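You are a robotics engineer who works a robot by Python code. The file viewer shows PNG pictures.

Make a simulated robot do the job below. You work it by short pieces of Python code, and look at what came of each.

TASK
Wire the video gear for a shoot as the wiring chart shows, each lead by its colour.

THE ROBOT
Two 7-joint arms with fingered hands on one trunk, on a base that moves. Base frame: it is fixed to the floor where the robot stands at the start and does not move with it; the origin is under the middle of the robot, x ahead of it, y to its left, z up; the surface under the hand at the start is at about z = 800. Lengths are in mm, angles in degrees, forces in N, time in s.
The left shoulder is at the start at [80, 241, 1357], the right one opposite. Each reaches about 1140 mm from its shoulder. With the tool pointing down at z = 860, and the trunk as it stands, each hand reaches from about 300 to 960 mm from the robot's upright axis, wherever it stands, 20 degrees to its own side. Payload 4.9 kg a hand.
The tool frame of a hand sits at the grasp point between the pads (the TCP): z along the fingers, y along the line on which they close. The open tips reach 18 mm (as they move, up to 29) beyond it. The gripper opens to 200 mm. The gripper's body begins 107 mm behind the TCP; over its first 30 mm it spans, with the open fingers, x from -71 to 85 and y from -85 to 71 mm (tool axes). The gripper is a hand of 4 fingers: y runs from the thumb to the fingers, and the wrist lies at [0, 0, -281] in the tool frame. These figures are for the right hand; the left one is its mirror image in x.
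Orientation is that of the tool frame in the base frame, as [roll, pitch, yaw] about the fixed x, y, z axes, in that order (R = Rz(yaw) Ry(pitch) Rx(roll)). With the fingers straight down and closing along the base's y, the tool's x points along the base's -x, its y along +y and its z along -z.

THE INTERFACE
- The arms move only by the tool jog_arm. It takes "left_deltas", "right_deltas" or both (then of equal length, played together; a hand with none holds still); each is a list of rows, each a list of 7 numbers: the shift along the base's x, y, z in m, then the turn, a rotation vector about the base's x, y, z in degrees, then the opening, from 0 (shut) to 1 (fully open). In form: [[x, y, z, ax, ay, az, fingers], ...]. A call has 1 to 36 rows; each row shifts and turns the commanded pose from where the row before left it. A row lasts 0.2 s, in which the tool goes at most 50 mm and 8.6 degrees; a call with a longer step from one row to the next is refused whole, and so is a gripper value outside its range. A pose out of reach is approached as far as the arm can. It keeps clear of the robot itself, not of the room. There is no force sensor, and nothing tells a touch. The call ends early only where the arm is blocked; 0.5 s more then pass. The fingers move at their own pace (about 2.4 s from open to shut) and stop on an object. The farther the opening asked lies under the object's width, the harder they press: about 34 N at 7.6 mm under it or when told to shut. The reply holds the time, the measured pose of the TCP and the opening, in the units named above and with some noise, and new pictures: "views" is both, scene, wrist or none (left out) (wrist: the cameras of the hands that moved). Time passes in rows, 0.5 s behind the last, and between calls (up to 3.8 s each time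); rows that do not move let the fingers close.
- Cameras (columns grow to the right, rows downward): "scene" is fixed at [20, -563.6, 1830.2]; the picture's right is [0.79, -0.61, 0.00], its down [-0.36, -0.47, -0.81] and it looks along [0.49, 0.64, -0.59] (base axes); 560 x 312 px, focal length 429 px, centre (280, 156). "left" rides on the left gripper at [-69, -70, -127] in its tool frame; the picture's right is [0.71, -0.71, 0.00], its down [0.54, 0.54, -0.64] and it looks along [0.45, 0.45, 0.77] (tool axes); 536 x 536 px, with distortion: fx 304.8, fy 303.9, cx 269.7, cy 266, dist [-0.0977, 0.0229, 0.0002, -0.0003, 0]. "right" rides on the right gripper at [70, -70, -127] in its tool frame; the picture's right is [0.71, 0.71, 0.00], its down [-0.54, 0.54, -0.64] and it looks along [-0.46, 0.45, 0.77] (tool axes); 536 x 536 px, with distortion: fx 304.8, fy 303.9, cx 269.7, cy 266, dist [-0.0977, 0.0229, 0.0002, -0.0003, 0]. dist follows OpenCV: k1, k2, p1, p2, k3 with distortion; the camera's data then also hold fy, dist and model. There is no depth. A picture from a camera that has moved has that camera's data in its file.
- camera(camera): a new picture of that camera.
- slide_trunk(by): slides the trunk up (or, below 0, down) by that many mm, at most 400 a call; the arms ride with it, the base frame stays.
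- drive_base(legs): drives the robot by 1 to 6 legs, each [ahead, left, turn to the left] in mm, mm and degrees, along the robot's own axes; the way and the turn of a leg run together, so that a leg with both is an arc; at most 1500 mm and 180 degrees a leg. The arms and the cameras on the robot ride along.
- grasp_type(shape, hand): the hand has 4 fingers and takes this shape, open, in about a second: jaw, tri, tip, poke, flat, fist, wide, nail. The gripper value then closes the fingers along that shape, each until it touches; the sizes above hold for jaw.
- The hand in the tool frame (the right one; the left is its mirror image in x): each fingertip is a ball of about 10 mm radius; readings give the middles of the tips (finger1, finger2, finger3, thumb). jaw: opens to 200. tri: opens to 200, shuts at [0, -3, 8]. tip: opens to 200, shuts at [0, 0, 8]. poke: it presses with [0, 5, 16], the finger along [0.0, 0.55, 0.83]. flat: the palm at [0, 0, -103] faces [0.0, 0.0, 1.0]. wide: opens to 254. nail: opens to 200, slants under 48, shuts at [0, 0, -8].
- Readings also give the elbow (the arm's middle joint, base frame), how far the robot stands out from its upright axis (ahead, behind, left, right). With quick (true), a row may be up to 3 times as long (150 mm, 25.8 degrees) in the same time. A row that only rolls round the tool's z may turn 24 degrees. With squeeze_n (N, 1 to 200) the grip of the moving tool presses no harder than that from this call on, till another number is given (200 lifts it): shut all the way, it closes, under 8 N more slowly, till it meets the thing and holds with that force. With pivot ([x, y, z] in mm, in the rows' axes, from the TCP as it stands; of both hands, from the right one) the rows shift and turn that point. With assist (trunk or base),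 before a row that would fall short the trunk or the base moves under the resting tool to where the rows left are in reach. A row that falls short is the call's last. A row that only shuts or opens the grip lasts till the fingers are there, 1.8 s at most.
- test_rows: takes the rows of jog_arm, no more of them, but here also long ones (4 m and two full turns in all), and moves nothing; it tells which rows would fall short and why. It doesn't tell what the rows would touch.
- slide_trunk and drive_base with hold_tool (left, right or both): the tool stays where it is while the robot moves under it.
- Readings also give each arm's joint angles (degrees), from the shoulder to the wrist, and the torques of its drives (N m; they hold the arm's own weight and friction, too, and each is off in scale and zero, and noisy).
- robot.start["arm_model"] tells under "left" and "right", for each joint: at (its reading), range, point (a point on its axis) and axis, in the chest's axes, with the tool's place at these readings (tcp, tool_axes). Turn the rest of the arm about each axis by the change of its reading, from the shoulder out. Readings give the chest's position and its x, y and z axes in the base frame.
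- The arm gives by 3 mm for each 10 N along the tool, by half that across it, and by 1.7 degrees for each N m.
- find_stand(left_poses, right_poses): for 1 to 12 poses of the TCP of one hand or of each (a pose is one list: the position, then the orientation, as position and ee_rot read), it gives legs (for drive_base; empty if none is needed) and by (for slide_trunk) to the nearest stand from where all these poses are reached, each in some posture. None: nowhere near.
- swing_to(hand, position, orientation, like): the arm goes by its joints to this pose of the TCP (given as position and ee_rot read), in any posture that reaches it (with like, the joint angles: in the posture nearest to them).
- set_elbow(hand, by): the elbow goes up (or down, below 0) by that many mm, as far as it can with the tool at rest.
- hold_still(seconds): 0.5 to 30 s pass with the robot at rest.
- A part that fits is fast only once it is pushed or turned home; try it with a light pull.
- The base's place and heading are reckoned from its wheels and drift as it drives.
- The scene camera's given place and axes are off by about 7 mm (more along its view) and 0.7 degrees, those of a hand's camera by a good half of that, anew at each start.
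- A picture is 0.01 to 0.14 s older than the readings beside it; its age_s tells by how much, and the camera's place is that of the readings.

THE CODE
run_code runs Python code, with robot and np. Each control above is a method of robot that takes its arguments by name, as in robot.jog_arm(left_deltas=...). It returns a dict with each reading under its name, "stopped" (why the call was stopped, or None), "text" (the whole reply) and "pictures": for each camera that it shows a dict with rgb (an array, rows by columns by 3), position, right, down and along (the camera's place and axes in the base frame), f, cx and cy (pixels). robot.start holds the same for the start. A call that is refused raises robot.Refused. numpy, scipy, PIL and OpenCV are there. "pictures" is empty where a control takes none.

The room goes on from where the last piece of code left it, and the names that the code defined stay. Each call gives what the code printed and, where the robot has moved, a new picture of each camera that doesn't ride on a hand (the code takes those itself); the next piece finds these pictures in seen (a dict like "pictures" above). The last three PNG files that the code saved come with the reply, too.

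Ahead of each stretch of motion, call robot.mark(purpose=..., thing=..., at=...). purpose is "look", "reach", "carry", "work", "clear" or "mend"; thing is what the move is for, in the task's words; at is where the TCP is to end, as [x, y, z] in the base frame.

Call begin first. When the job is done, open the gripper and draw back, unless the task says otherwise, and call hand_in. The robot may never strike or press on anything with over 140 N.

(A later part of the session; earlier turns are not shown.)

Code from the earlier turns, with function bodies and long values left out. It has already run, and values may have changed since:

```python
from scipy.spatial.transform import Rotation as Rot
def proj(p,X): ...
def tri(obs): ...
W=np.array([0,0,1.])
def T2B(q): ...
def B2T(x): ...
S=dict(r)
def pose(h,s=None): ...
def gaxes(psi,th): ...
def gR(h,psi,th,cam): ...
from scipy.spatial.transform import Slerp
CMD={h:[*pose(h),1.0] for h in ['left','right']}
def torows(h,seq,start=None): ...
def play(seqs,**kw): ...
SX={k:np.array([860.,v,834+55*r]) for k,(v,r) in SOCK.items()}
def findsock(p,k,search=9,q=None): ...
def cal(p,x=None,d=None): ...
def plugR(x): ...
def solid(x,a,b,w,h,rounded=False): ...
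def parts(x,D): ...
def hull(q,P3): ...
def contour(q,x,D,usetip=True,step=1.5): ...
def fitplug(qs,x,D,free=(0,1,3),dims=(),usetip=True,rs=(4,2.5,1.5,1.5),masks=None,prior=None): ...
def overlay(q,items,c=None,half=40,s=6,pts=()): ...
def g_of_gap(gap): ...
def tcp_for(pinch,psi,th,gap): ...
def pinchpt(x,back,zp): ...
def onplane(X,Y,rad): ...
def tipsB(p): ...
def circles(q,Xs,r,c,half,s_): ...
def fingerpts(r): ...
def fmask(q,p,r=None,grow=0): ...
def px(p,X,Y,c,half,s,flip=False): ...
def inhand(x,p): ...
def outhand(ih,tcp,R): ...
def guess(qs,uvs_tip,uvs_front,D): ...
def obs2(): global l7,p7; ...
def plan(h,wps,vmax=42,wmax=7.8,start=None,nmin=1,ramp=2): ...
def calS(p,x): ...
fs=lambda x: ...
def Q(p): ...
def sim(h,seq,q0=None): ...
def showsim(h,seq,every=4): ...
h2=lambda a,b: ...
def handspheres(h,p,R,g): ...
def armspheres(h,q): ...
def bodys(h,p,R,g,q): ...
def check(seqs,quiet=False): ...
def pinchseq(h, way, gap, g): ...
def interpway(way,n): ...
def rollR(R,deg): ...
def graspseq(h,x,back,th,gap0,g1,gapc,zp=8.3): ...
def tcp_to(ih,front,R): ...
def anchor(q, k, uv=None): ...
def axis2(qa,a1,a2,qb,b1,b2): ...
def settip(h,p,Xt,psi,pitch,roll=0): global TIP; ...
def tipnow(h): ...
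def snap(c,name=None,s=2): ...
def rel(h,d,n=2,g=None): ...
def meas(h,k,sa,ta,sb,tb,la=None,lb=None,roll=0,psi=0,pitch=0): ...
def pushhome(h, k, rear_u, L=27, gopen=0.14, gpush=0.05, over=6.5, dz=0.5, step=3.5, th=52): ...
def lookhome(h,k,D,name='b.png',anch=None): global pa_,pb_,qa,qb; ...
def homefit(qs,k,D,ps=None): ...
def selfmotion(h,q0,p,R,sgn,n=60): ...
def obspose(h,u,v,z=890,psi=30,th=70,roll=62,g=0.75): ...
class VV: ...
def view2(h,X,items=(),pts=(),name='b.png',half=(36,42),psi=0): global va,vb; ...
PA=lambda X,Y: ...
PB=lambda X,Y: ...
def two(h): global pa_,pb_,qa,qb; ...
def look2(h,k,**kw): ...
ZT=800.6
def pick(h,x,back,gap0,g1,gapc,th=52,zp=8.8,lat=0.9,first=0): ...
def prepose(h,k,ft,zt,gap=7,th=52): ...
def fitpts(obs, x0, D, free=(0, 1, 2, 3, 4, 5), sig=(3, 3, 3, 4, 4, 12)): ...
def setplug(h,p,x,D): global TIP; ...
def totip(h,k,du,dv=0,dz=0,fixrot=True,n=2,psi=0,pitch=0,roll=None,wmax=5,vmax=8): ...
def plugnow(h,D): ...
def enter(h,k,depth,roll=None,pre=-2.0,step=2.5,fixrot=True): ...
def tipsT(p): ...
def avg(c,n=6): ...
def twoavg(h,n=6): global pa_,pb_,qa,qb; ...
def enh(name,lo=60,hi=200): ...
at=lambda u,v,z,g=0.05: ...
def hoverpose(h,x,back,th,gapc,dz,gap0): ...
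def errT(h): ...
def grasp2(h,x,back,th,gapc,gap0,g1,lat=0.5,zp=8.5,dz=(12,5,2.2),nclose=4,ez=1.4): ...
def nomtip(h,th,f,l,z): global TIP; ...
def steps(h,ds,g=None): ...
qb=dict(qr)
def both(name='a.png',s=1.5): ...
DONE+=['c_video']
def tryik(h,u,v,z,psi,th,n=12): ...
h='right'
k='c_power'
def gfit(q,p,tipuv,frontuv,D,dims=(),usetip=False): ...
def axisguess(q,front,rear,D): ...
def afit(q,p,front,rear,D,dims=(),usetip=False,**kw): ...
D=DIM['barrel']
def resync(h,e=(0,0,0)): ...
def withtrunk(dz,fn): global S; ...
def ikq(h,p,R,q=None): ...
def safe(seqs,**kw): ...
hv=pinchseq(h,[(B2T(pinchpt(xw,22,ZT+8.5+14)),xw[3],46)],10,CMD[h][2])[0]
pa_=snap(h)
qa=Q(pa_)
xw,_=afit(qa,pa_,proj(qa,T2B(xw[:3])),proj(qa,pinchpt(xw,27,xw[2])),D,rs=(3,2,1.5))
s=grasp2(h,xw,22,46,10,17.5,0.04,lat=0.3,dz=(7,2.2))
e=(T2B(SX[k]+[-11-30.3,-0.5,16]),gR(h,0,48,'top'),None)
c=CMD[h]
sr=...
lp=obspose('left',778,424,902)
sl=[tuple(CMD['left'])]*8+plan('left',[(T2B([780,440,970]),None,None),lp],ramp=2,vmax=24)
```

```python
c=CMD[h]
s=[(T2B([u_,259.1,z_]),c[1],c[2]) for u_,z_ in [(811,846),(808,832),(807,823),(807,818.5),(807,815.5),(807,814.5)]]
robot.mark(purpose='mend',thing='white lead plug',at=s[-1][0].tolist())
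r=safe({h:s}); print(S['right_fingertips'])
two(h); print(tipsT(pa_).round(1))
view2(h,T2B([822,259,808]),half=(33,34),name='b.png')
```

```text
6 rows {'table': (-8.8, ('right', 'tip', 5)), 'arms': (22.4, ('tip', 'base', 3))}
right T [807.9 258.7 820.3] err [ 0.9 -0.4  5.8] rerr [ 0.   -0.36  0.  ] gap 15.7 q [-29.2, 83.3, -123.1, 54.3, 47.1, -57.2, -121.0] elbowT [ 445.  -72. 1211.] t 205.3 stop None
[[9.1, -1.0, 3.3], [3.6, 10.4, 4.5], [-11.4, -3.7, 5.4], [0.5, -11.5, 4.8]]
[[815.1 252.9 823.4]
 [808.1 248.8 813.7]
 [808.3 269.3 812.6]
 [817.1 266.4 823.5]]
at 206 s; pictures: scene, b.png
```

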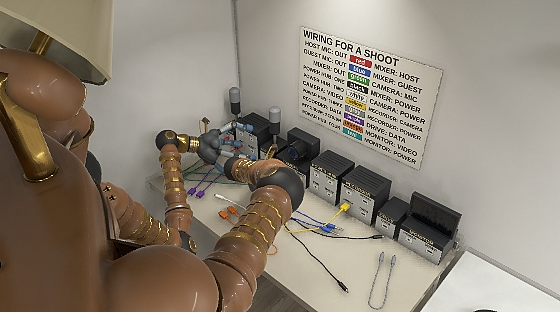

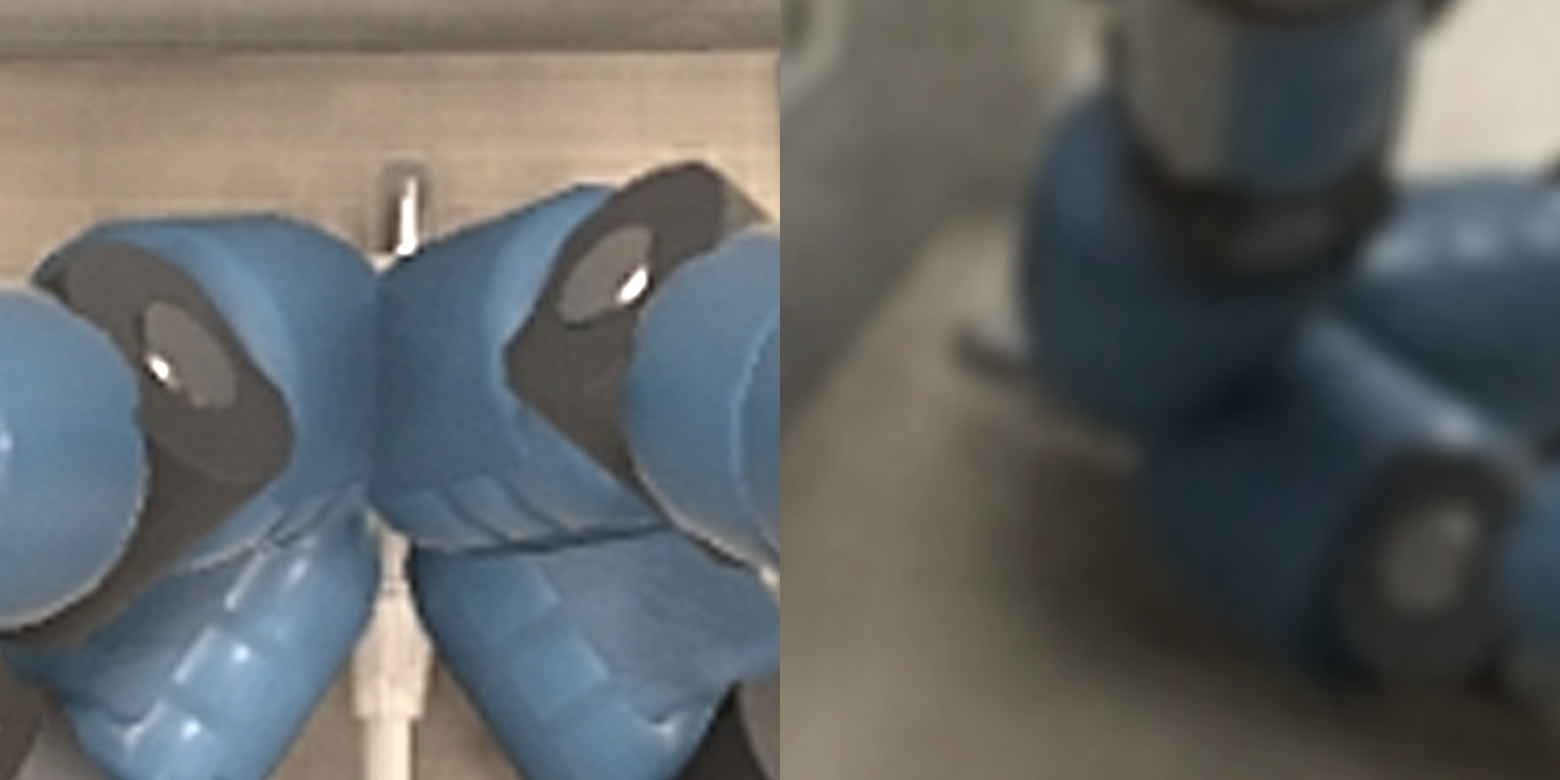

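```python
g0=g_of_gap(17)
s=[(T2B([807.5,259.1,821]),c[1],c[2]),(T2B([809,259.1,829]),c[1],g0),(T2B([810,259.1,830]),c[1],g0)]
r=safe({h:s}); print(S['right_fingertips'])
two(h); print(tipsT(pa_).round(1))
xw,_=afit(qa,pa_,proj(qa,T2B([832,259,806.4])),proj(qa,T2B([805,259,806.4])),D,rs=(5,3,2,1.5))
view2(h,T2B([822,259,808]),half=(33,34),name='b.png',items=[(xw,D)])
```

```text
3 rows {'table': (-2.3, ('right', 'tip', 0)), 'arms': (22.4, ('tip', 'base', 0))}
right T [808.9 259.2 829.9] err [-1.1  0.1 -0.1] rerr [ 0.07 -0.11 -0.01] gap 32.2 q [-28.5, 84.1, -122.6, 55.4, 47.6, -57.7, -121.7] elbowT [ 446.  -78. 1215.] t 208.7 stop None
[[24.4, -0.1, 8.2], [-0.3, 26.1, 7.4], [-25.2, 0.3, 8.1], [0.4, -25.9, 8.7]]
[[826.6 242.  837.3]
 [802.  241.  811. ]
 [802.9 276.8 811.1]
 [827.8 277.2 838. ]]
[829.7 259.8 806.4   5.5   0.    0. ] {} 0.22
at 209 s; pictures: scene, b.png
```

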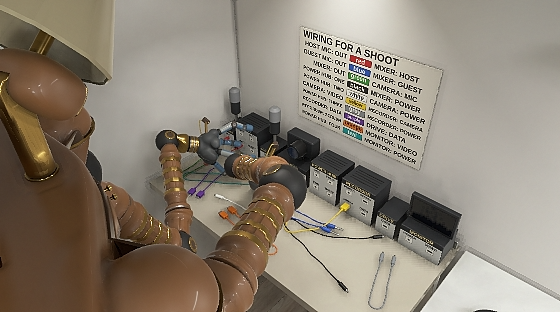

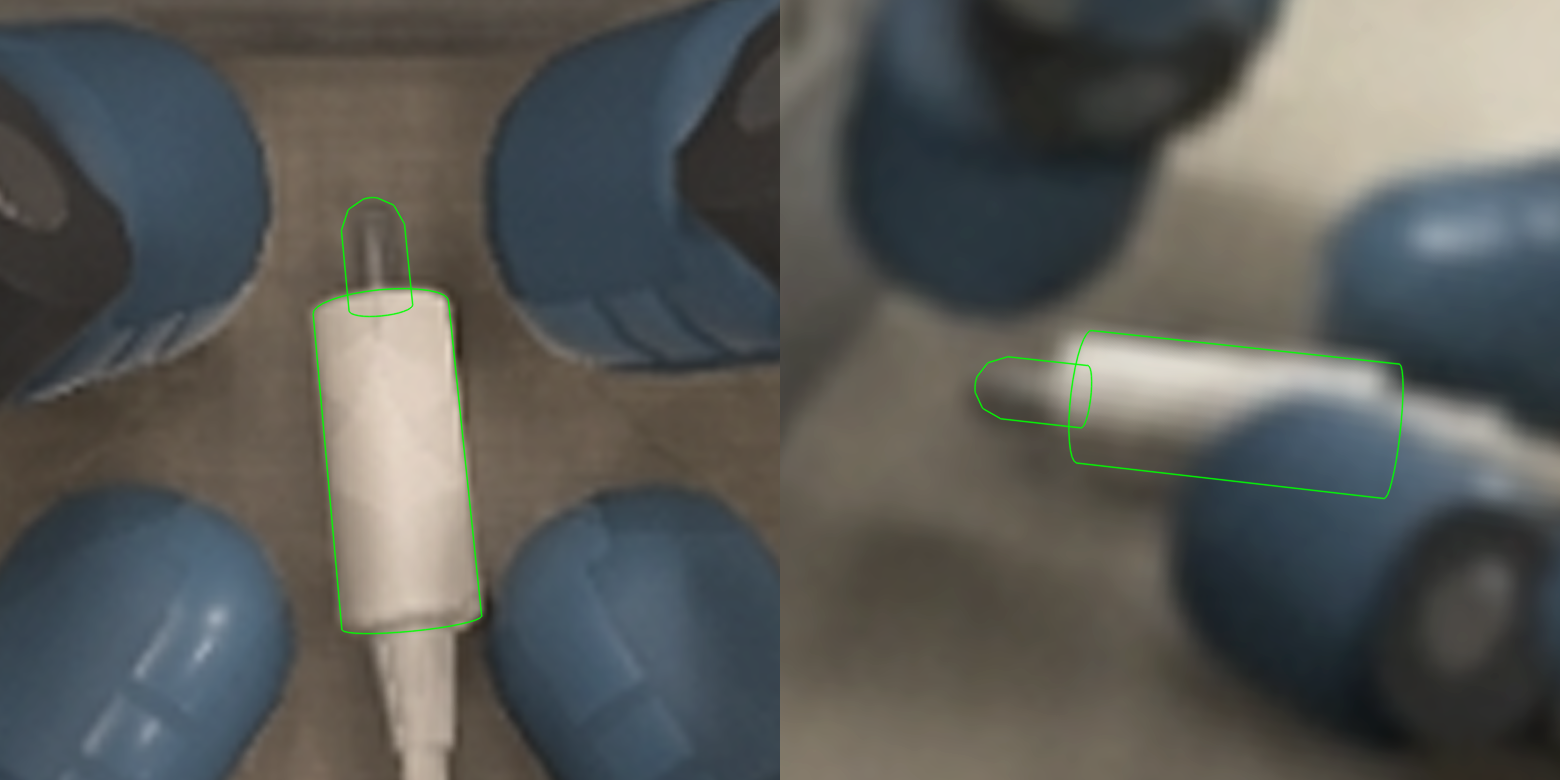

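```python
def grasp3(h,x,back,th,W_,gap0,g1,lat=0.3,zc=7.3,dz=(),nclose=3):
    # fingertip middles at zc over the table at first touch, by the readings
    e=errT(h); l=B2T(gaxes(x[3],0)[1]); P_=B2T(pinchpt(x,back,ZT+zc))+l*lat-e
    return pinchseq(h,[(P_+[0,0,d_],x[3],th) for d_ in dz],W_,g_of_gap(gap0))+pinchseq(h,[(P_,x[3],th)]*nclose,W_,g1)
def toprepose(h,k,start,f,up,gap,th,lat=0,vmax=20,e=None):
    e=errT(h) if e is None else e
    p=T2B(SX[k]+[-gap-f,-lat,-up]-e); R=gR(h,0,th,'top')
    mid=start[0]+(p-start[0])*0.3; mid[2]=start[0][2]+(p[2]-start[0][2])*0.7
    return plan(h,[(mid,Slerp([0,1],Rot.from_matrix([start[1],R]))(0.4).as_matrix(),None),(p,R,None)],start=start,vmax=vmax,ramp=1)
xx=xw.copy(); xx[3]=4.5
s=grasp3(h,xx,22.5,47,11.7,17,0.04,dz=(3.5,1.2),nclose=4)
s+=toprepose(h,k,s[-1],30.5,-11,6,47)
robot.mark(purpose='carry',thing='white lead plug to CAMERA: POWER',at=s[-1][0].tolist())
r=safe({h:s},squeeze_n=20); print(S['right_fingertips'])
two(h); print(tipsT(pa_).round(1))
view2(h,T2B(SX[k]+[-18,0,0]),half=(30,30),name='b.png')
```

```text
8 rows {'table': (-3.3, ('right', 'tip', 1))}
right T [819.6 258.7 850.6] err [ 0.  -0.9 -0.7] rerr [0.13 0.06 0.02] gap 18.5 q [-27.8, 85.4, -120.7, 55.2, 50.0, -58.0, -125.2] elbowT [ 449.  -80. 1228.] t 210.7 stop None
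[[9.1, -0.5, 2.8], [2.9, 13.7, 4.9], [-11.6, -3.7, 4.6], [0.6, -11.1, 4.5]]
[[826.3 252.6 853.6]
 [818.  247.  841.6]
 [819.1 269.5 843.4]
 [828.5 266.1 853.6]]
at 211 s; pictures: scene, b.png
```

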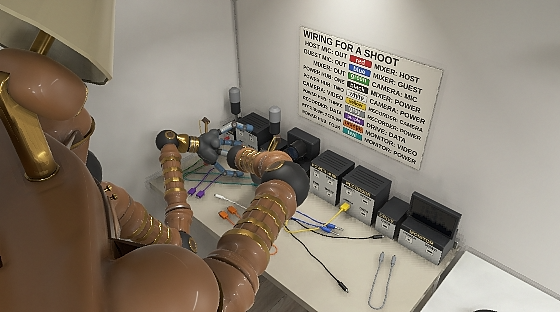

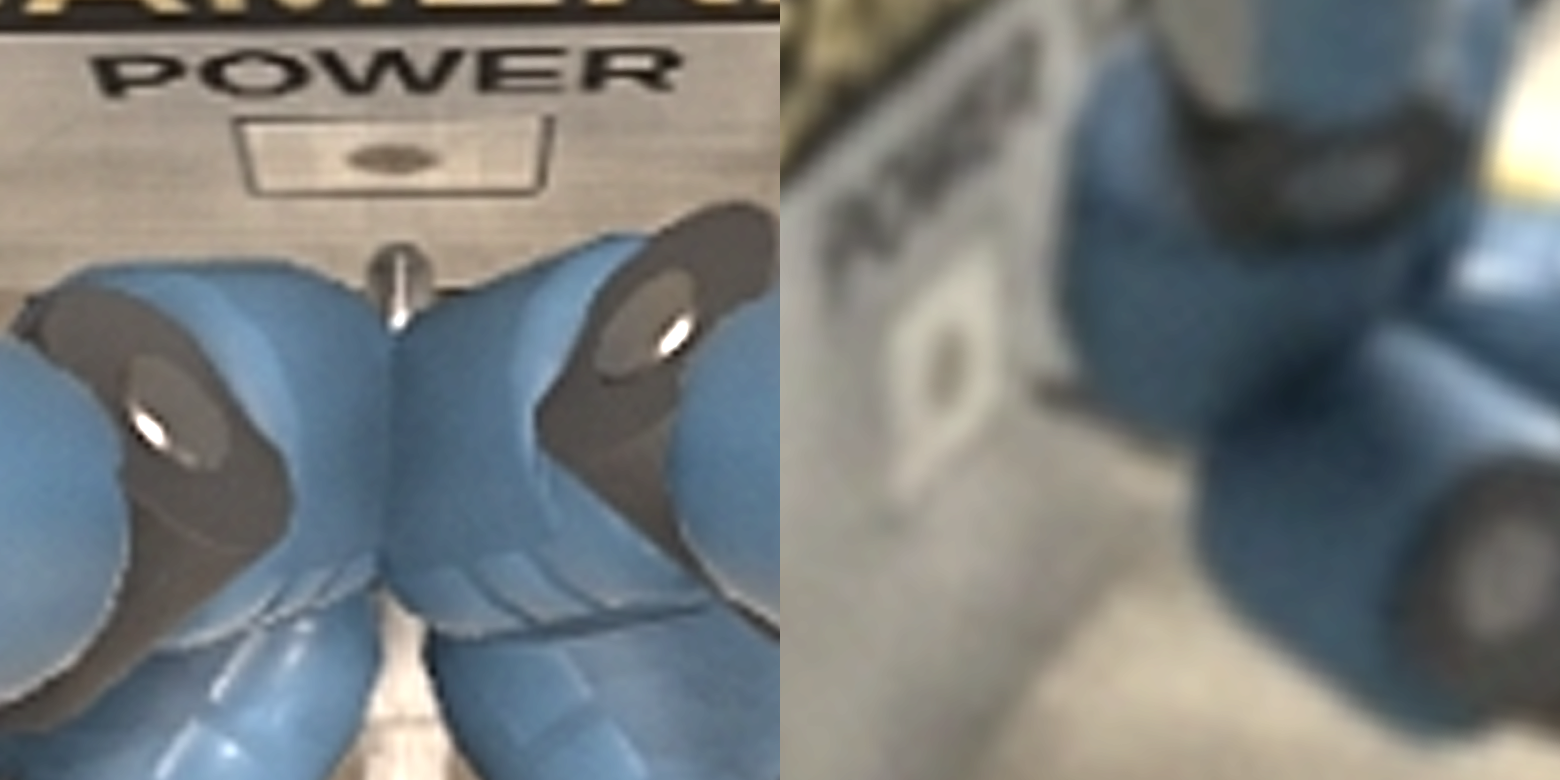

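```python
two(h); print(pa_['tips'].tolist())
view2(h,T2B(SX[k]+[-14,0,0]),half=(22,22),name='b.png'); enh('b.png',70,200)
```

```text
[[9.1, -0.5, 2.8], [2.9, 13.7, 4.9], [-11.6, -3.7, 4.6], [0.6, -11.1, 4.5]]
at 213 s; pictures: b.png
```

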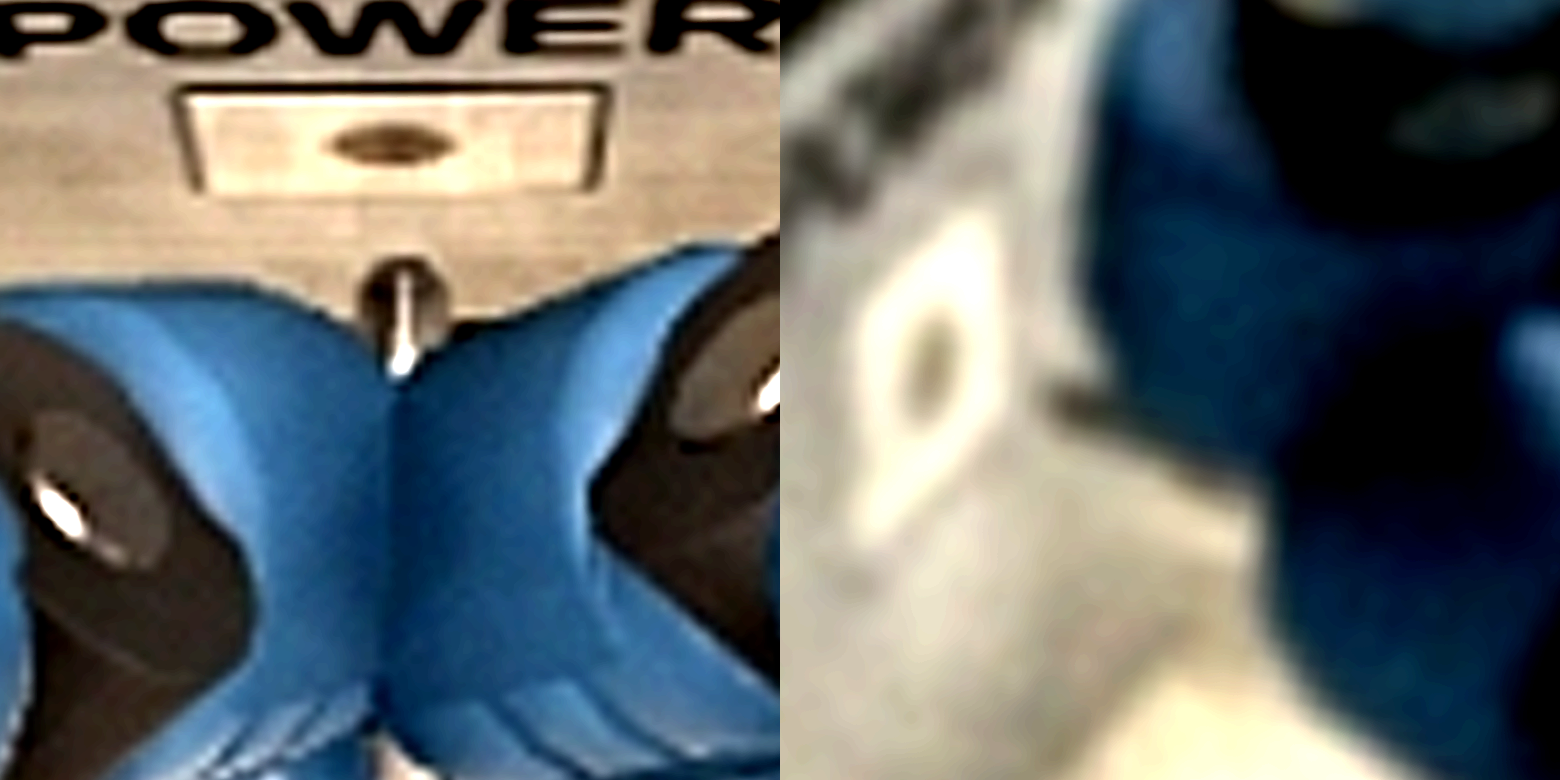

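```python
def meas2(h,k,sa,ca,sb,cb,R_=2.75):
    ql=anchor(qa,k,PA(*sa)); qr=anchor(qb,k,PB(*sb))
    X,e=tri([(ql,PA(*ca)),(qr,PB(*cb))]); d=B2T(X)-SX[k]+[R_,0,0]
    print('tip-socket',d.round(2),e,'tip-tcp',(d+SX[k]-B2T(pa_['tcp'])).round(1)); return d
d=meas2(h,k,(395,144),(402,301),(933,366),(1085,385))
def entry(d,lift,depth,pre=-1.5):
    o=np.array([0,-d[1],-d[2]]); a=lambda u,z=0:o+[u-d[0],0,z]
    return [a((d[0]+pre)/2)*[1,.8,.8],a(pre),a(1),a(3.5)]+[a(3.5+(depth-3.5)*i/3,lift*i/3) for i in(1,2,3)]
s=steps(h,entry(d,6.5,9.5))
robot.mark(purpose='work',thing='white lead plug into CAMERA: POWER',at=s[-1][0].tolist())
r=safe({h:s}); print(S['right_fingertips'])
two(h); print(tipsT(pa_).round(1))
view2(h,T2B(SX[k]+[-18,0,0]),items=[(np.r_[SX[k],0,0,0],D)],half=(30,30))
```

```text
anchor c_power [-0.49  1.1 ] 1.0
anchor c_power [0.79 0.3 ] 1.0
tip-socket [-6.59 -0.37  0.19] [array([-0.1, -0.2]), array([-0. ,  0.1])] tip-tcp [ 28.8   0.6 -10.2]
7 rows {'dev': (-3.8, ('right', 'cam', 'tip', 6))}
right T [832.4 260.9 857.3] err [-3.3  1.  -0.4] rerr [0.15 0.39 0.07] gap 18.5 q [-28.5, 84.9, -119.7, 51.5, 51.5, -56.7, -128.7] elbowT [ 446.  -74. 1226.] t 215.0 stop None
[[9.1, 0.3, 2.4], [2.9, 13.7, 4.9], [-13.5, -4.1, 4.6], [0.6, -11.1, 4.5]]
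[[838.4 254.3 860.2]
 [830.7 249.2 848.4]
 [831.1 273.4 849.3]
 [841.3 268.4 860.2]]
at 215 s; pictures: scene, b.png
```

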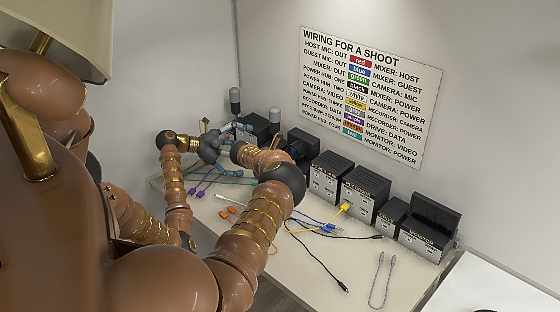

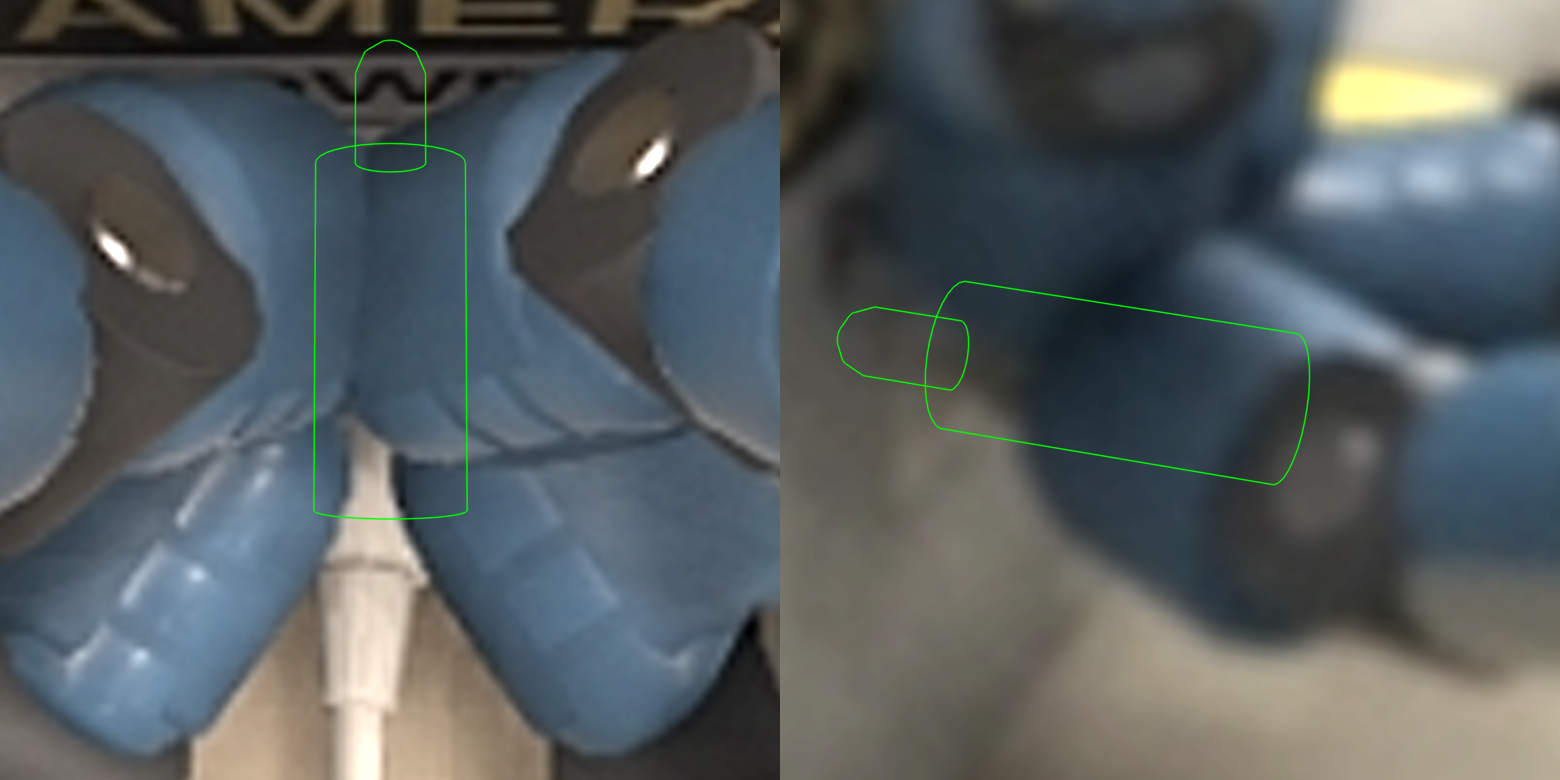

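```python
s=steps(h,[(0.5,-1,-1),(1.5,-2,-2),(3,-2.2,-2.3),(4.5,-2.3,-2.3)])
r=safe({h:s}); print(S['right_fingertips'])
two(h); print(tipsT(pa_).round(1))
view2(h,T2B(SX[k]+[-18,0,0]),items=[(np.r_[SX[k],0,0,0],D)],half=(30,30))
```

```text
4 rows {'dev': (-8.3, ('right', 'cam', 'tip', 3))}
right T [836.2 260.3 856.2] err [-4.   2.7  0.8] rerr [0.1  0.46 0.11] gap 18.1 q [-28.6, 84.5, -119.5, 50.5, 51.6, -56.1, -129.3] elbowT [ 445.  -72. 1221.] t 218.5 stop None
[[9.1, 0.3, 2.4], [2.9, 13.7, 4.9], [-13.5, -4.1, 4.6], [0.6, -11.1, 4.5]]
[[842.2 253.6 859.1]
 [834.5 248.5 847.3]
 [834.9 272.7 848.2]
 [845.1 267.7 859.1]]
at 219 s; pictures: scene, b.png
```

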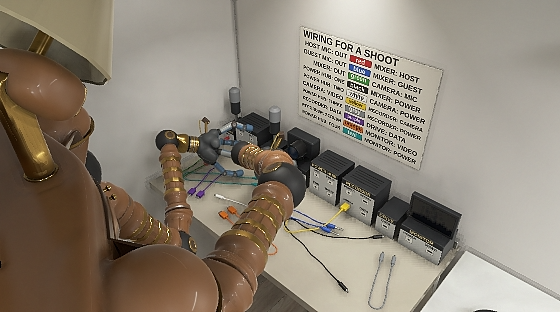

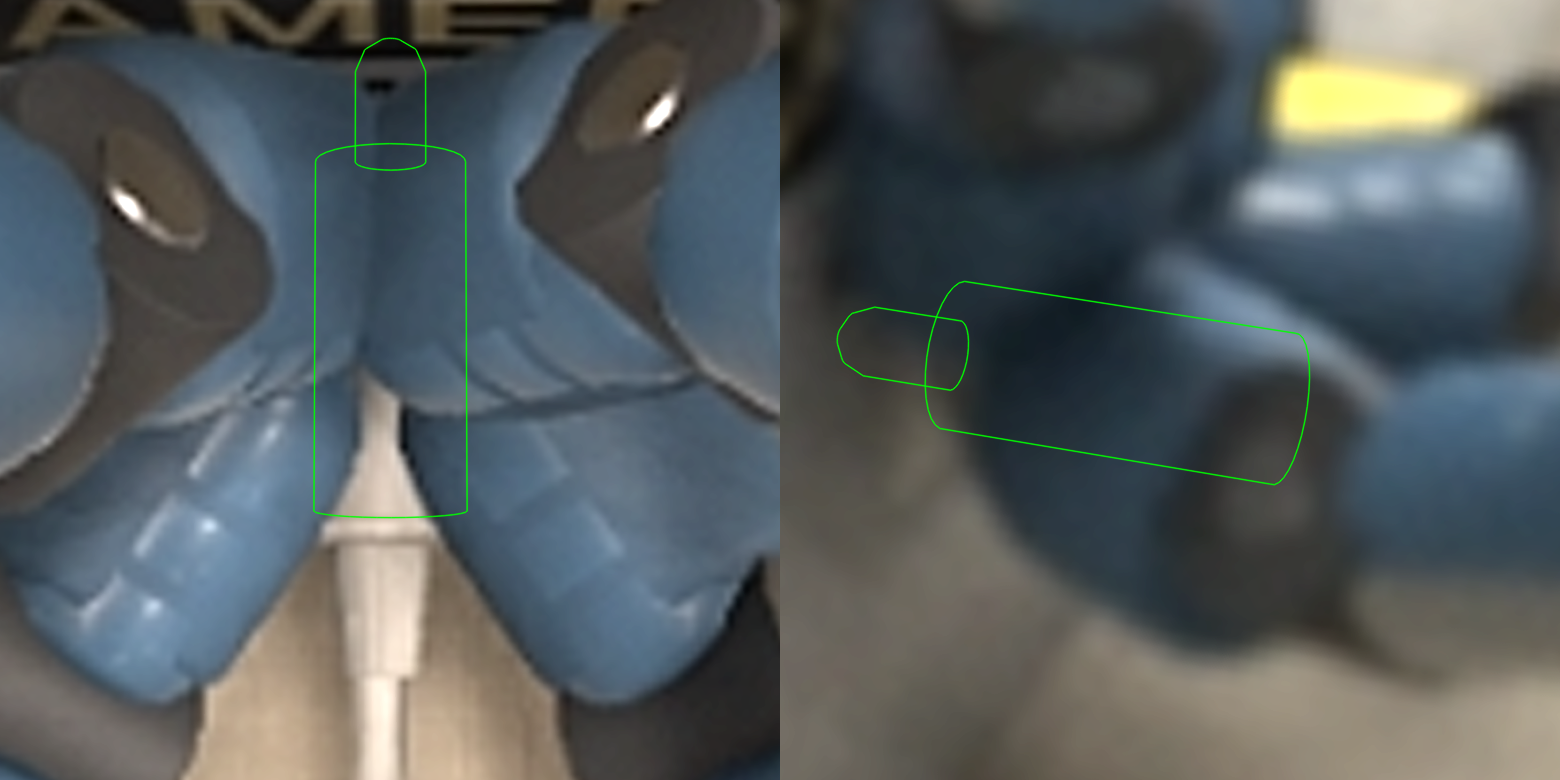

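```python
s=steps(h,[(-4.5,1.5,1.5),(-7,2.3,4),(-12,2.5,6)])+steps(h,[(-21,2.5,6),(-24,2.5,4)],g=0.12)
r=safe({h:s},squeeze_n=2); print(S['right_fingertips'])
two(h); print(tipsT(pa_).round(1))
view2(h,T2B(SX[k]+[-18,0,0]),items=[(np.r_[SX[k],0,0,0],D)],half=(30,30))
```

```text
5 rows {'dev': (-3.8, ('right', 'cam', 'tip', 0))}
right T [817.  260.6 858.8] err [ 0.8  0.5 -0.6] rerr [ 0.05  0.   -0.08] gap 23.3 q [-27.4, 85.7, -119.6, 56.1, 49.5, -59.0, -125.5] elbowT [ 452.  -82. 1232.] t 222.3 stop None
[[22.3, -0.1, 7.7], [-0.7, 21.6, 7.8], [-21.2, -0.7, 8.1], [0.6, -22.1, 7.4]]
[[833.4 244.9 865.1]
 [811.9 245.9 841.9]
 [813.  276.1 842.7]
 [833.4 275.8 865.5]]
at 222 s; pictures: scene, b.png
```

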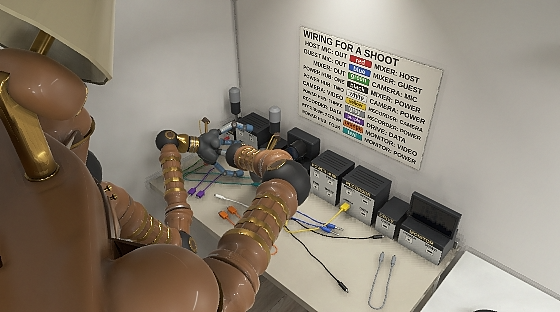

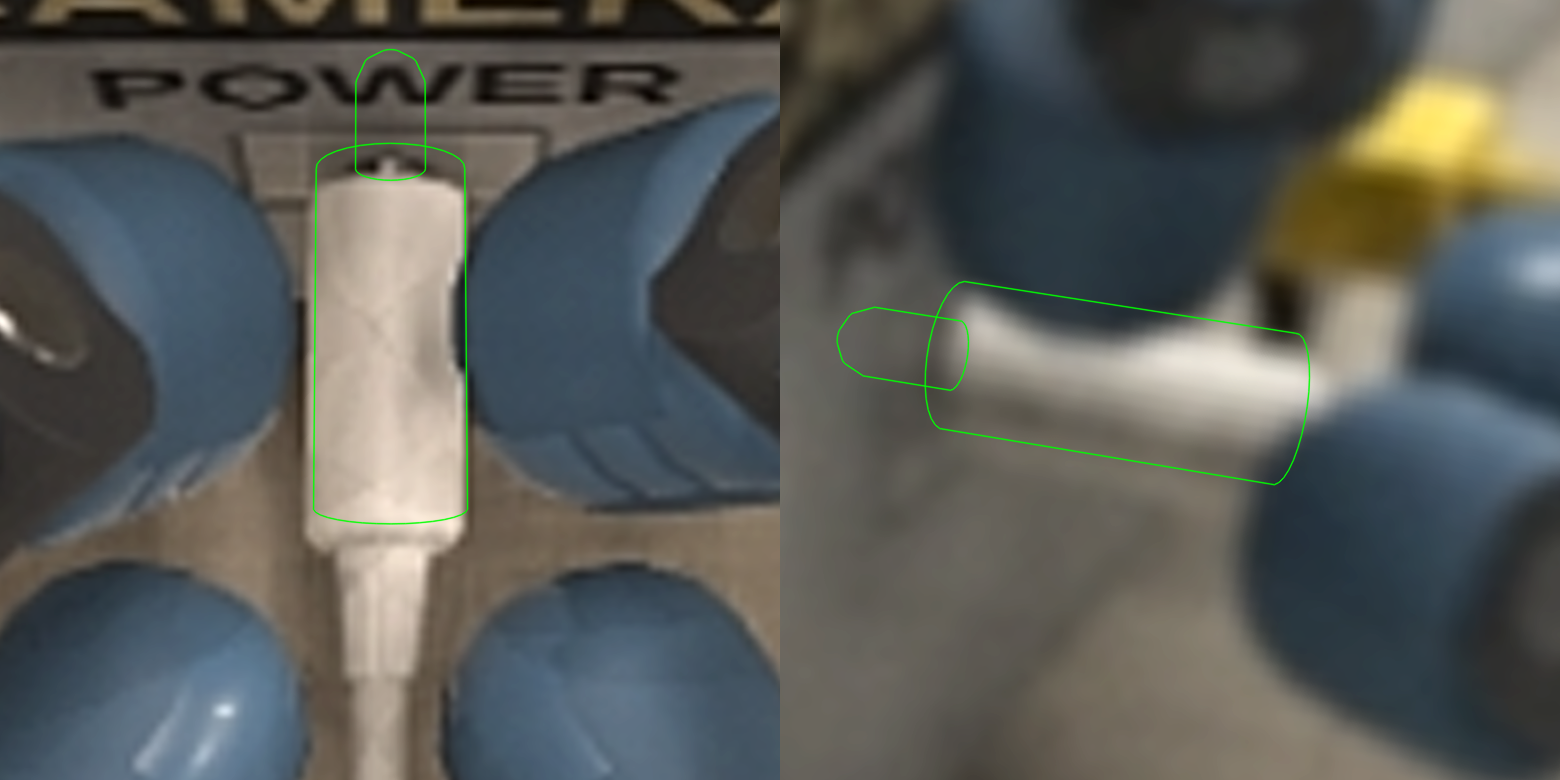

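```python
def behind(h,k,D,short,sag=1.2,dv=0.0,over=6.5,th=None,g=0.05,rise=1.5,side=None):
    # push from behind; all by the readings
    e=errT(h); R=CMD[h][1]; r_=10+100*g; s_=r_/2**.5
    z=R[:,2]; th=np.degrees(np.arccos(-z[2])); t=np.radians(th)
    fo=8*np.sin(t)-s_*np.cos(t); zo=-8*np.cos(t)-s_*np.sin(t)
    ax=np.sqrt(100-max(s_-D['W']/2,0)**2)
    u0=SX[k][0]-short-D['L']-ax-fo; u1=u0+short+2+over
    sg=(-1 if h=='right' else 1) if side is None else side
    at=lambda u,a=0:(T2B(np.array([u,SX[k][1]+dv+sg*1.8*a,SX[k][2]-sag-zo+rise*a])-e),R,g)
    n=max(3,int(np.ceil((u1-u0)/3.2)))
    return [at(min(B2T(pose(h)[0])[0],u0-2.5)),at(u0-1.5)]+[at(u0+(u1-u0)*(i+1)/n,(i+1)/n) for i in range(n)]
s=behind(h,k,D,2.2,sag=1.3,dv=0.2)
r=safe({h:s},squeeze_n=200); print(S['right_fingertips'])
two(h); print(tipsT(pa_).round(1))
view2(h,T2B(SX[k]+[-18,0,0]),items=[(np.r_[SX[k],0,0,0],D)],half=(30,30))
```

```text
6 rows {'dev': (3.5, ('right', 'cam', 'tip', 5))}
right T [823.8 260.  854.4] err [-4.2  2.5  0.2] rerr [-0.06  0.34  0.01] gap 10.6 q [-27.7, 84.8, -119.1, 53.7, 50.0, -57.8, -127.3] elbowT [ 449.  -81. 1224.] t 224.0 stop None
[[15.3, -0.1, 8.3], [-0.9, 17.0, 9.3], [-17.4, 0.5, 9.1], [-0.6, -14.7, 8.0]]
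[[837.3 249.2 856.6]
 [821.9 248.6 838.8]
 [821.7 271.9 838.9]
 [836.4 270.8 856.1]]
at 224 s; pictures: scene, b.png
```

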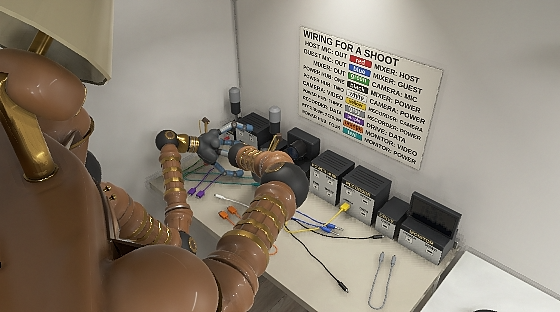

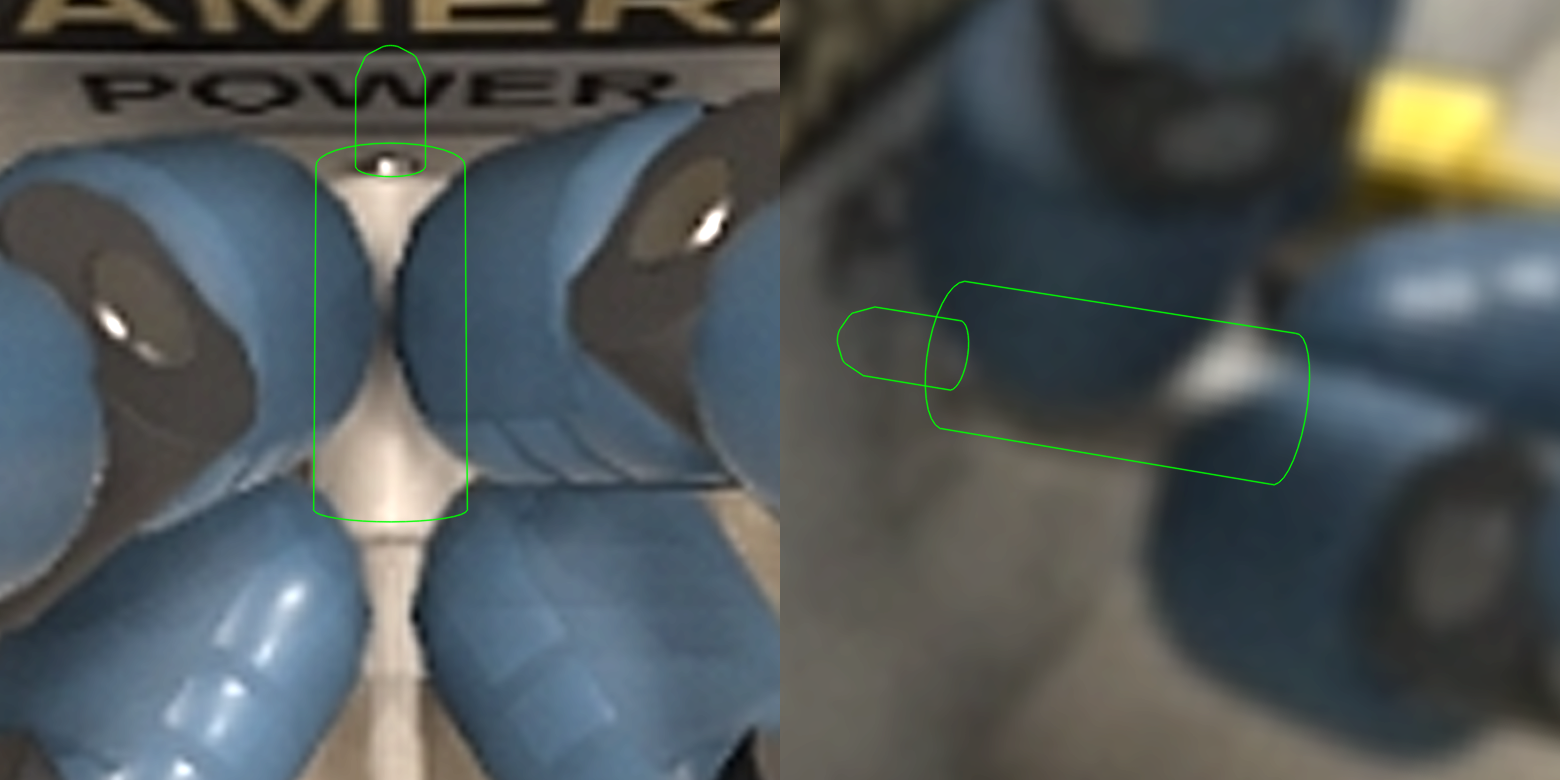

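```python
s=steps(h,[(0.5,-0.2,1),(1.5,-0.5,2),(3,-0.8,2.5)])
r=safe({h:s}); print(S['right_fingertips'])
two(h); print(tipsT(pa_).round(1))
view2(h,T2B(SX[k]+[-18,0,0]),items=[(np.r_[SX[k],0,0,0],D)],half=(30,30))
```

```text
3 rows {'dev': (0.5, ('right', 'cam', 'tip', 2))}
right T [826.  259.1 855.3] err [-5.   2.4 -1.4] rerr [0.05 0.53 0.16] gap 10.9 q [-27.6, 84.8, -118.9, 53.5, 50.2, -57.6, -127.9] elbowT [ 449.  -81. 1224.] t 225.0 stop None
[[15.3, -0.1, 8.3], [-0.5, 16.0, 9.0], [-17.0, 0.4, 9.0], [-0.6, -14.7, 8.0]]
[[839.5 248.4 857.5]
 [824.5 248.1 840.6]
 [824.  270.8 840.2]
 [838.6 269.9 857. ]]
at 225 s; pictures: scene, b.png
```

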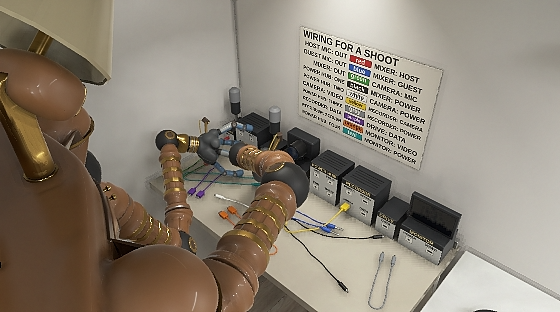

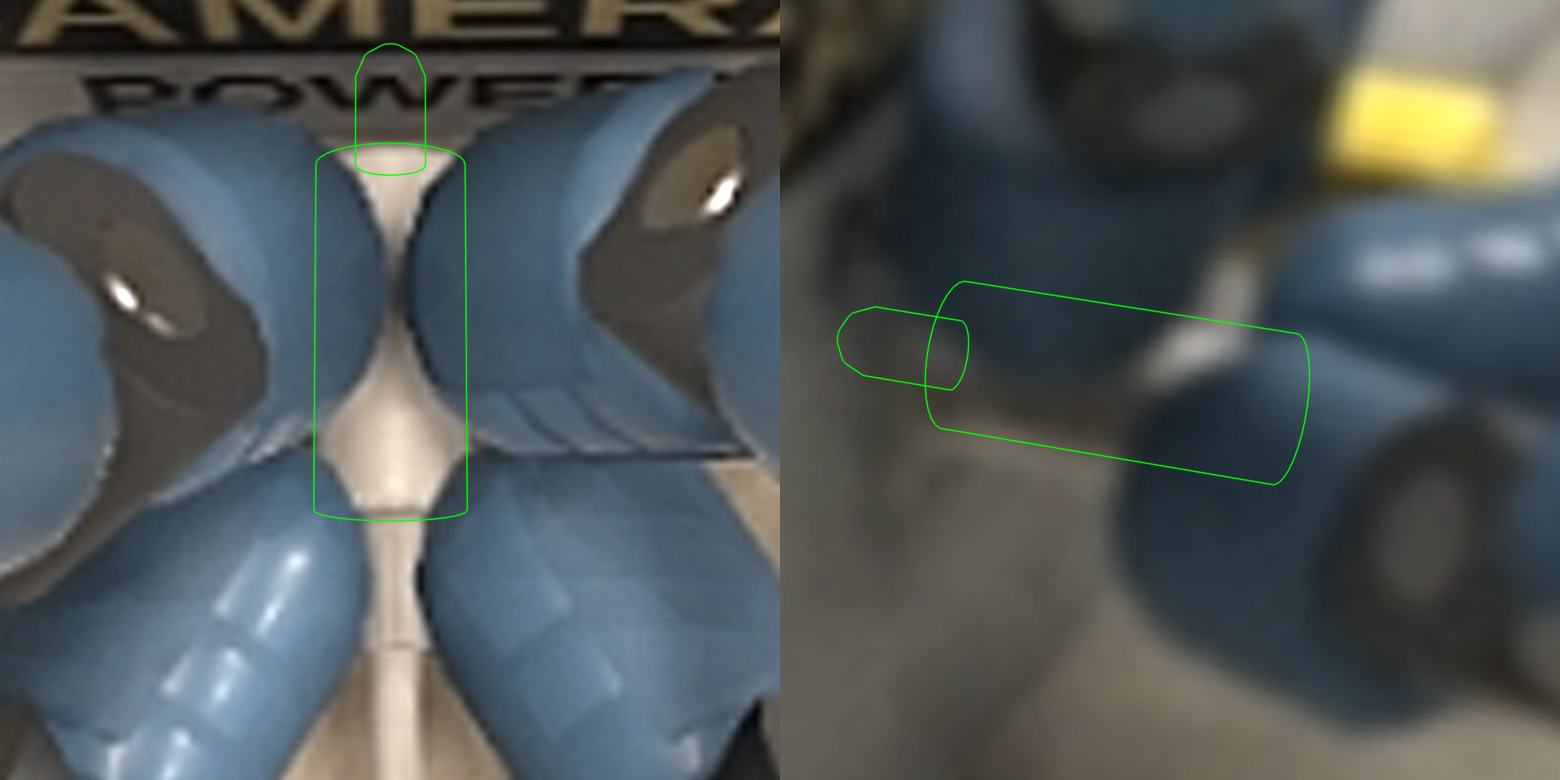

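```python
DONE+=['c_power']
def retreat(h,g=0.2): 
    sg=1 if h=='right' else -1
    return steps(h,[(-8,1.5*sg,-1)])+steps(h,[(-17,2*sg,2),(-26,2*sg,14)],g=g)
x=np.array([608.4,402.2,ZT+5.85,108,0,0.])
hv=hoverpose(h,x,22,46,11.7,32,20)
s0=retreat(h)
sr=s0+plan(h,[(T2B([765,275,895]),gR(h,18,47,'top'),hv[2]),(T2B([665,335,890]),gR(h,78,46,'top'),None),hv],ramp=2,start=s0[-1])
lp=obspose('left',790,430,1050,psi=25,th=66)
sl=[tuple(CMD['left'])]*1+plan('left',[lp],ramp=2,vmax=30)
robot.mark(purpose='reach',thing='second plug of the white lead',at=hv[0].tolist())
r=safe({'right':sr,'left':sl})
two(h); both()
```

```text
18 rows {}
right T [613.2 386.4 858.8] err [-0.4  0.1  0.7] rerr [0.04 0.17 0.01] gap 36.9 q [-29.8, 94.4, -144.9, 53.2, 17.3, 39.6, -144.3] elbowT [ 451.  -77. 1287.] t 229.2 stop None
left T [ 788.6  431.3 1050.5] err [-1.4  1.3  0.5] rerr [ 0.07 -0.09 -0.27] gap 149.4 q [3.8, 35.8, 54.7, 112.9, 35.5, -107.6, 142.2] elbowT [404. 228. 934.] t 229.2 stop None
at 229 s; pictures: scene, a.png
```

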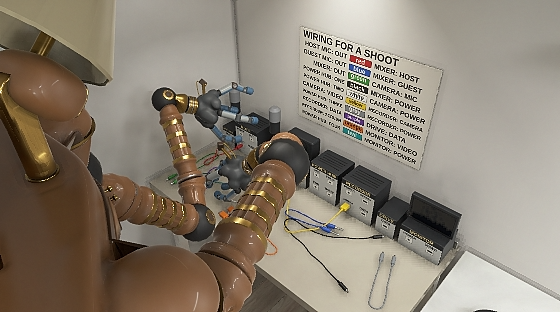

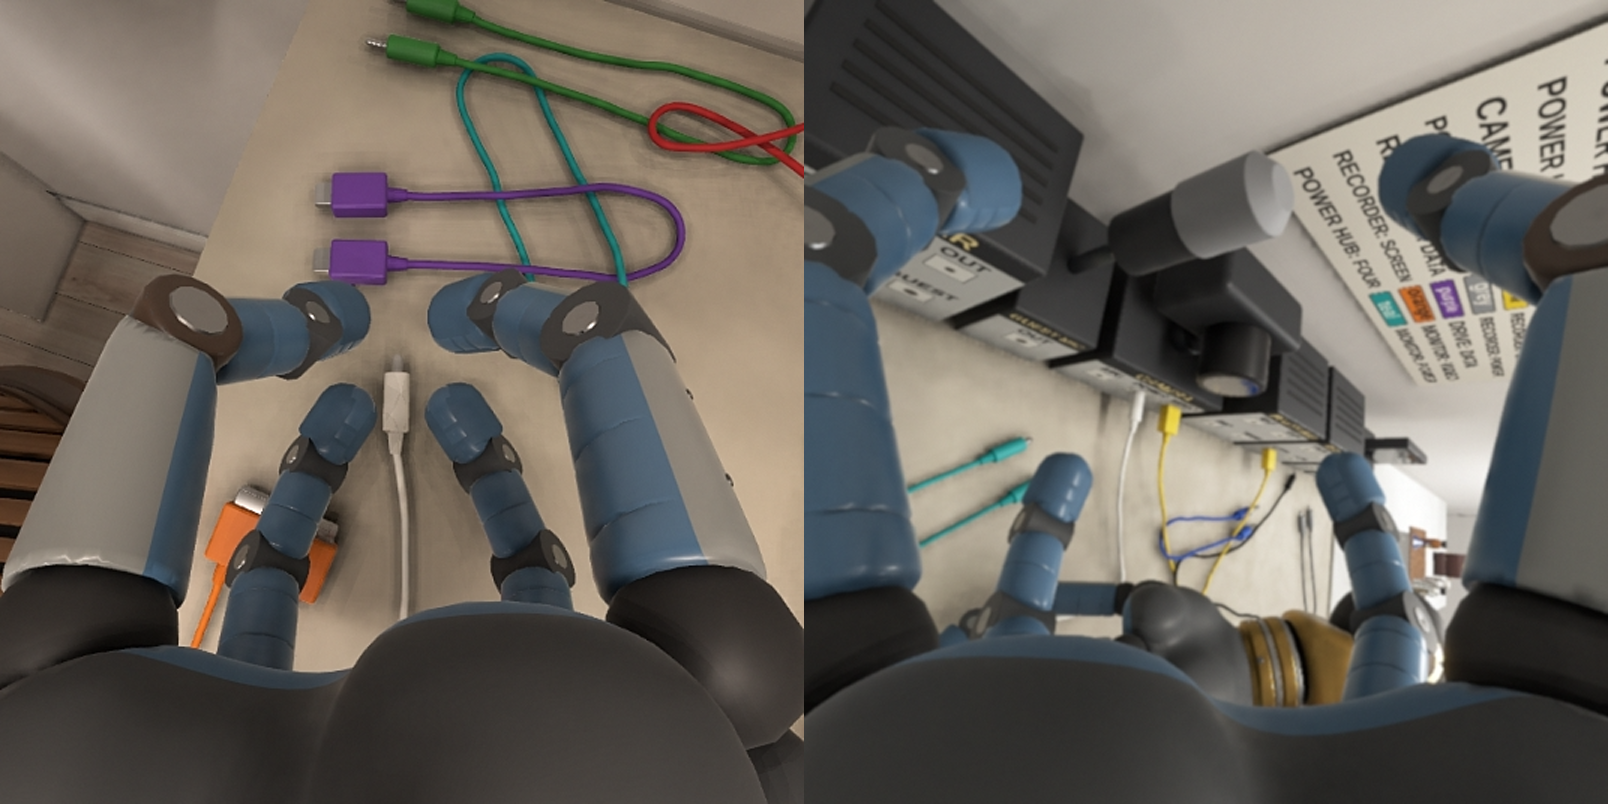

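```python
k='two'
xw,_=afit(qa,pa_,np.array([397,375])/1.5,np.array([395,430])/1.5,D,rs=(3,2,1.5))
def tipsat(h,p,R,g):
    r_=10+100*g; t=np.array([[r_,0,8],[0,r_,8],[-r_,0,8],[0,-r_,8]]); return B2T(p+t@R.T).round()
lp=obspose('left',778,304,902); print(tipsat('left',*lp))
s=grasp3(h,xw,22.5,42,11.7,17,0.04,dz=(20,9,3.5,1.2),nclose=4)
e=(T2B(SX[k]+[-8-29,-0.5,10.5]),gR(h,0,42,'top'),None); c=s[-1]
s2=plan(h,[(c[0]+W*26+T2B([6,-8,0]),gR(h,103,42,'top'),None),(T2B([705,265,866]),gR(h,52,42,'top'),None),(e[0]+T2B([-26,10,4]),gR(h,8,42,'top'),None),e],ramp=2,start=c)
sl=[tuple(CMD['left'])]*(len(s)+7)+plan('left',[(T2B([780,360,980]),None,None),lp],ramp=2,vmax=30)
print(len(s),len(s2),len(sl)); check({'right':s+s2,'left':sl})
```

```text
[607.3 397.1 806.4 106.5   0.    0. ] {} 0.27
[[751. 226. 923.]
 [748. 293. 823.]
 [818. 375. 876.]
 [821. 308. 976.]]
8 15 23
check 23 rows ikerr 0.2 {'wall': (79.5, ('left', 'wrist', 0)), 'back': (147.9, ('left', 'tip', 0)), 'table': (-4.0, ('right', 'tip', 3)), 'dev': (13.9, ('right', 'hub', 'tip', 22)), 'arms': (34.5, ('dip', 'palm', 22))} {'right': [-24.0, 102.0, -147.0, 73.0, 66.0, -42.0, -113.0], 'left': [-20.0, 13.0, 63.0, 111.0, 49.0, -81.0, 139.0]}
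at 229 s; pictures: none, as the robot has not moved
```

```python
lp=obspose('left',778,304,906)
sl=[tuple(CMD['left'])]*7+plan('left',[(T2B([780,360,980]),None,None),lp],ramp=2,vmax=30)
robot.mark(purpose='reach',thing='second plug of the white lead',at=s[-1][0].tolist())
r=safe({h:s},squeeze_n=20); print(S['right_fingertips'])
robot.mark(purpose='carry',thing='white lead plug to POWER HUB: TWO',at=e[0].tolist())
r=safe({'right':s2,'left':sl}); print(S['right_fingertips'])
two(h); print(tipsT(pa_).round(1))
view2(h,T2B(SX[k]+[-16,0,0]),half=(26,26),name='b.png'); enh('b.png',40,220)
```

```text
8 rows {'table': (-4.0, ('right', 'tip', 3))}
right T [611.5 381.2 824.2] err [-0.4 -0.3  0.5] rerr [ 0.27  0.26 -0.03] gap 16.1 q [-28.8, 91.5, -140.1, 53.2, 4.0, 36.2, -135.4] elbowT [ 455.  -78. 1264.] t 231.2 stop None
[[7.8, 0.5, 3.3], [3.1, 13.7, 4.7], [-12.0, -2.6, 5.2], [0.3, -10.9, 4.0]]
15 rows {}
right T [818.2 140.3 851.1] err [-0.1  1.1  0.4] rerr [-0.04  0.28 -0.15] gap 15.7 q [-13.7, 91.9, -124.7, 73.2, 52.6, -55.6, -123.0] elbowT [ 481. -188. 1279.] t 235.0 stop None
left T [776.6 304.8 907.6] err [-1.4  0.8  1.6] rerr [-0.08  0.21 -0.01] gap 149.4 q [-19.6, 12.6, 63.1, 112.2, 49.8, -81.8, 140.0] elbowT [239. 199. 852.] t 235.0 stop None
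[[7.8, 0.5, 3.3], [3.1, 13.7, 4.7], [-12.0, -2.6, 5.2], [-0.3, -11.5, 4.6]]
[[824.2 134.4 852.1]
 [815.7 128.4 842.6]
 [816.7 150.6 842.8]
 [827.2 148.6 852.9]]
at 235 s; pictures: scene, b.png
```

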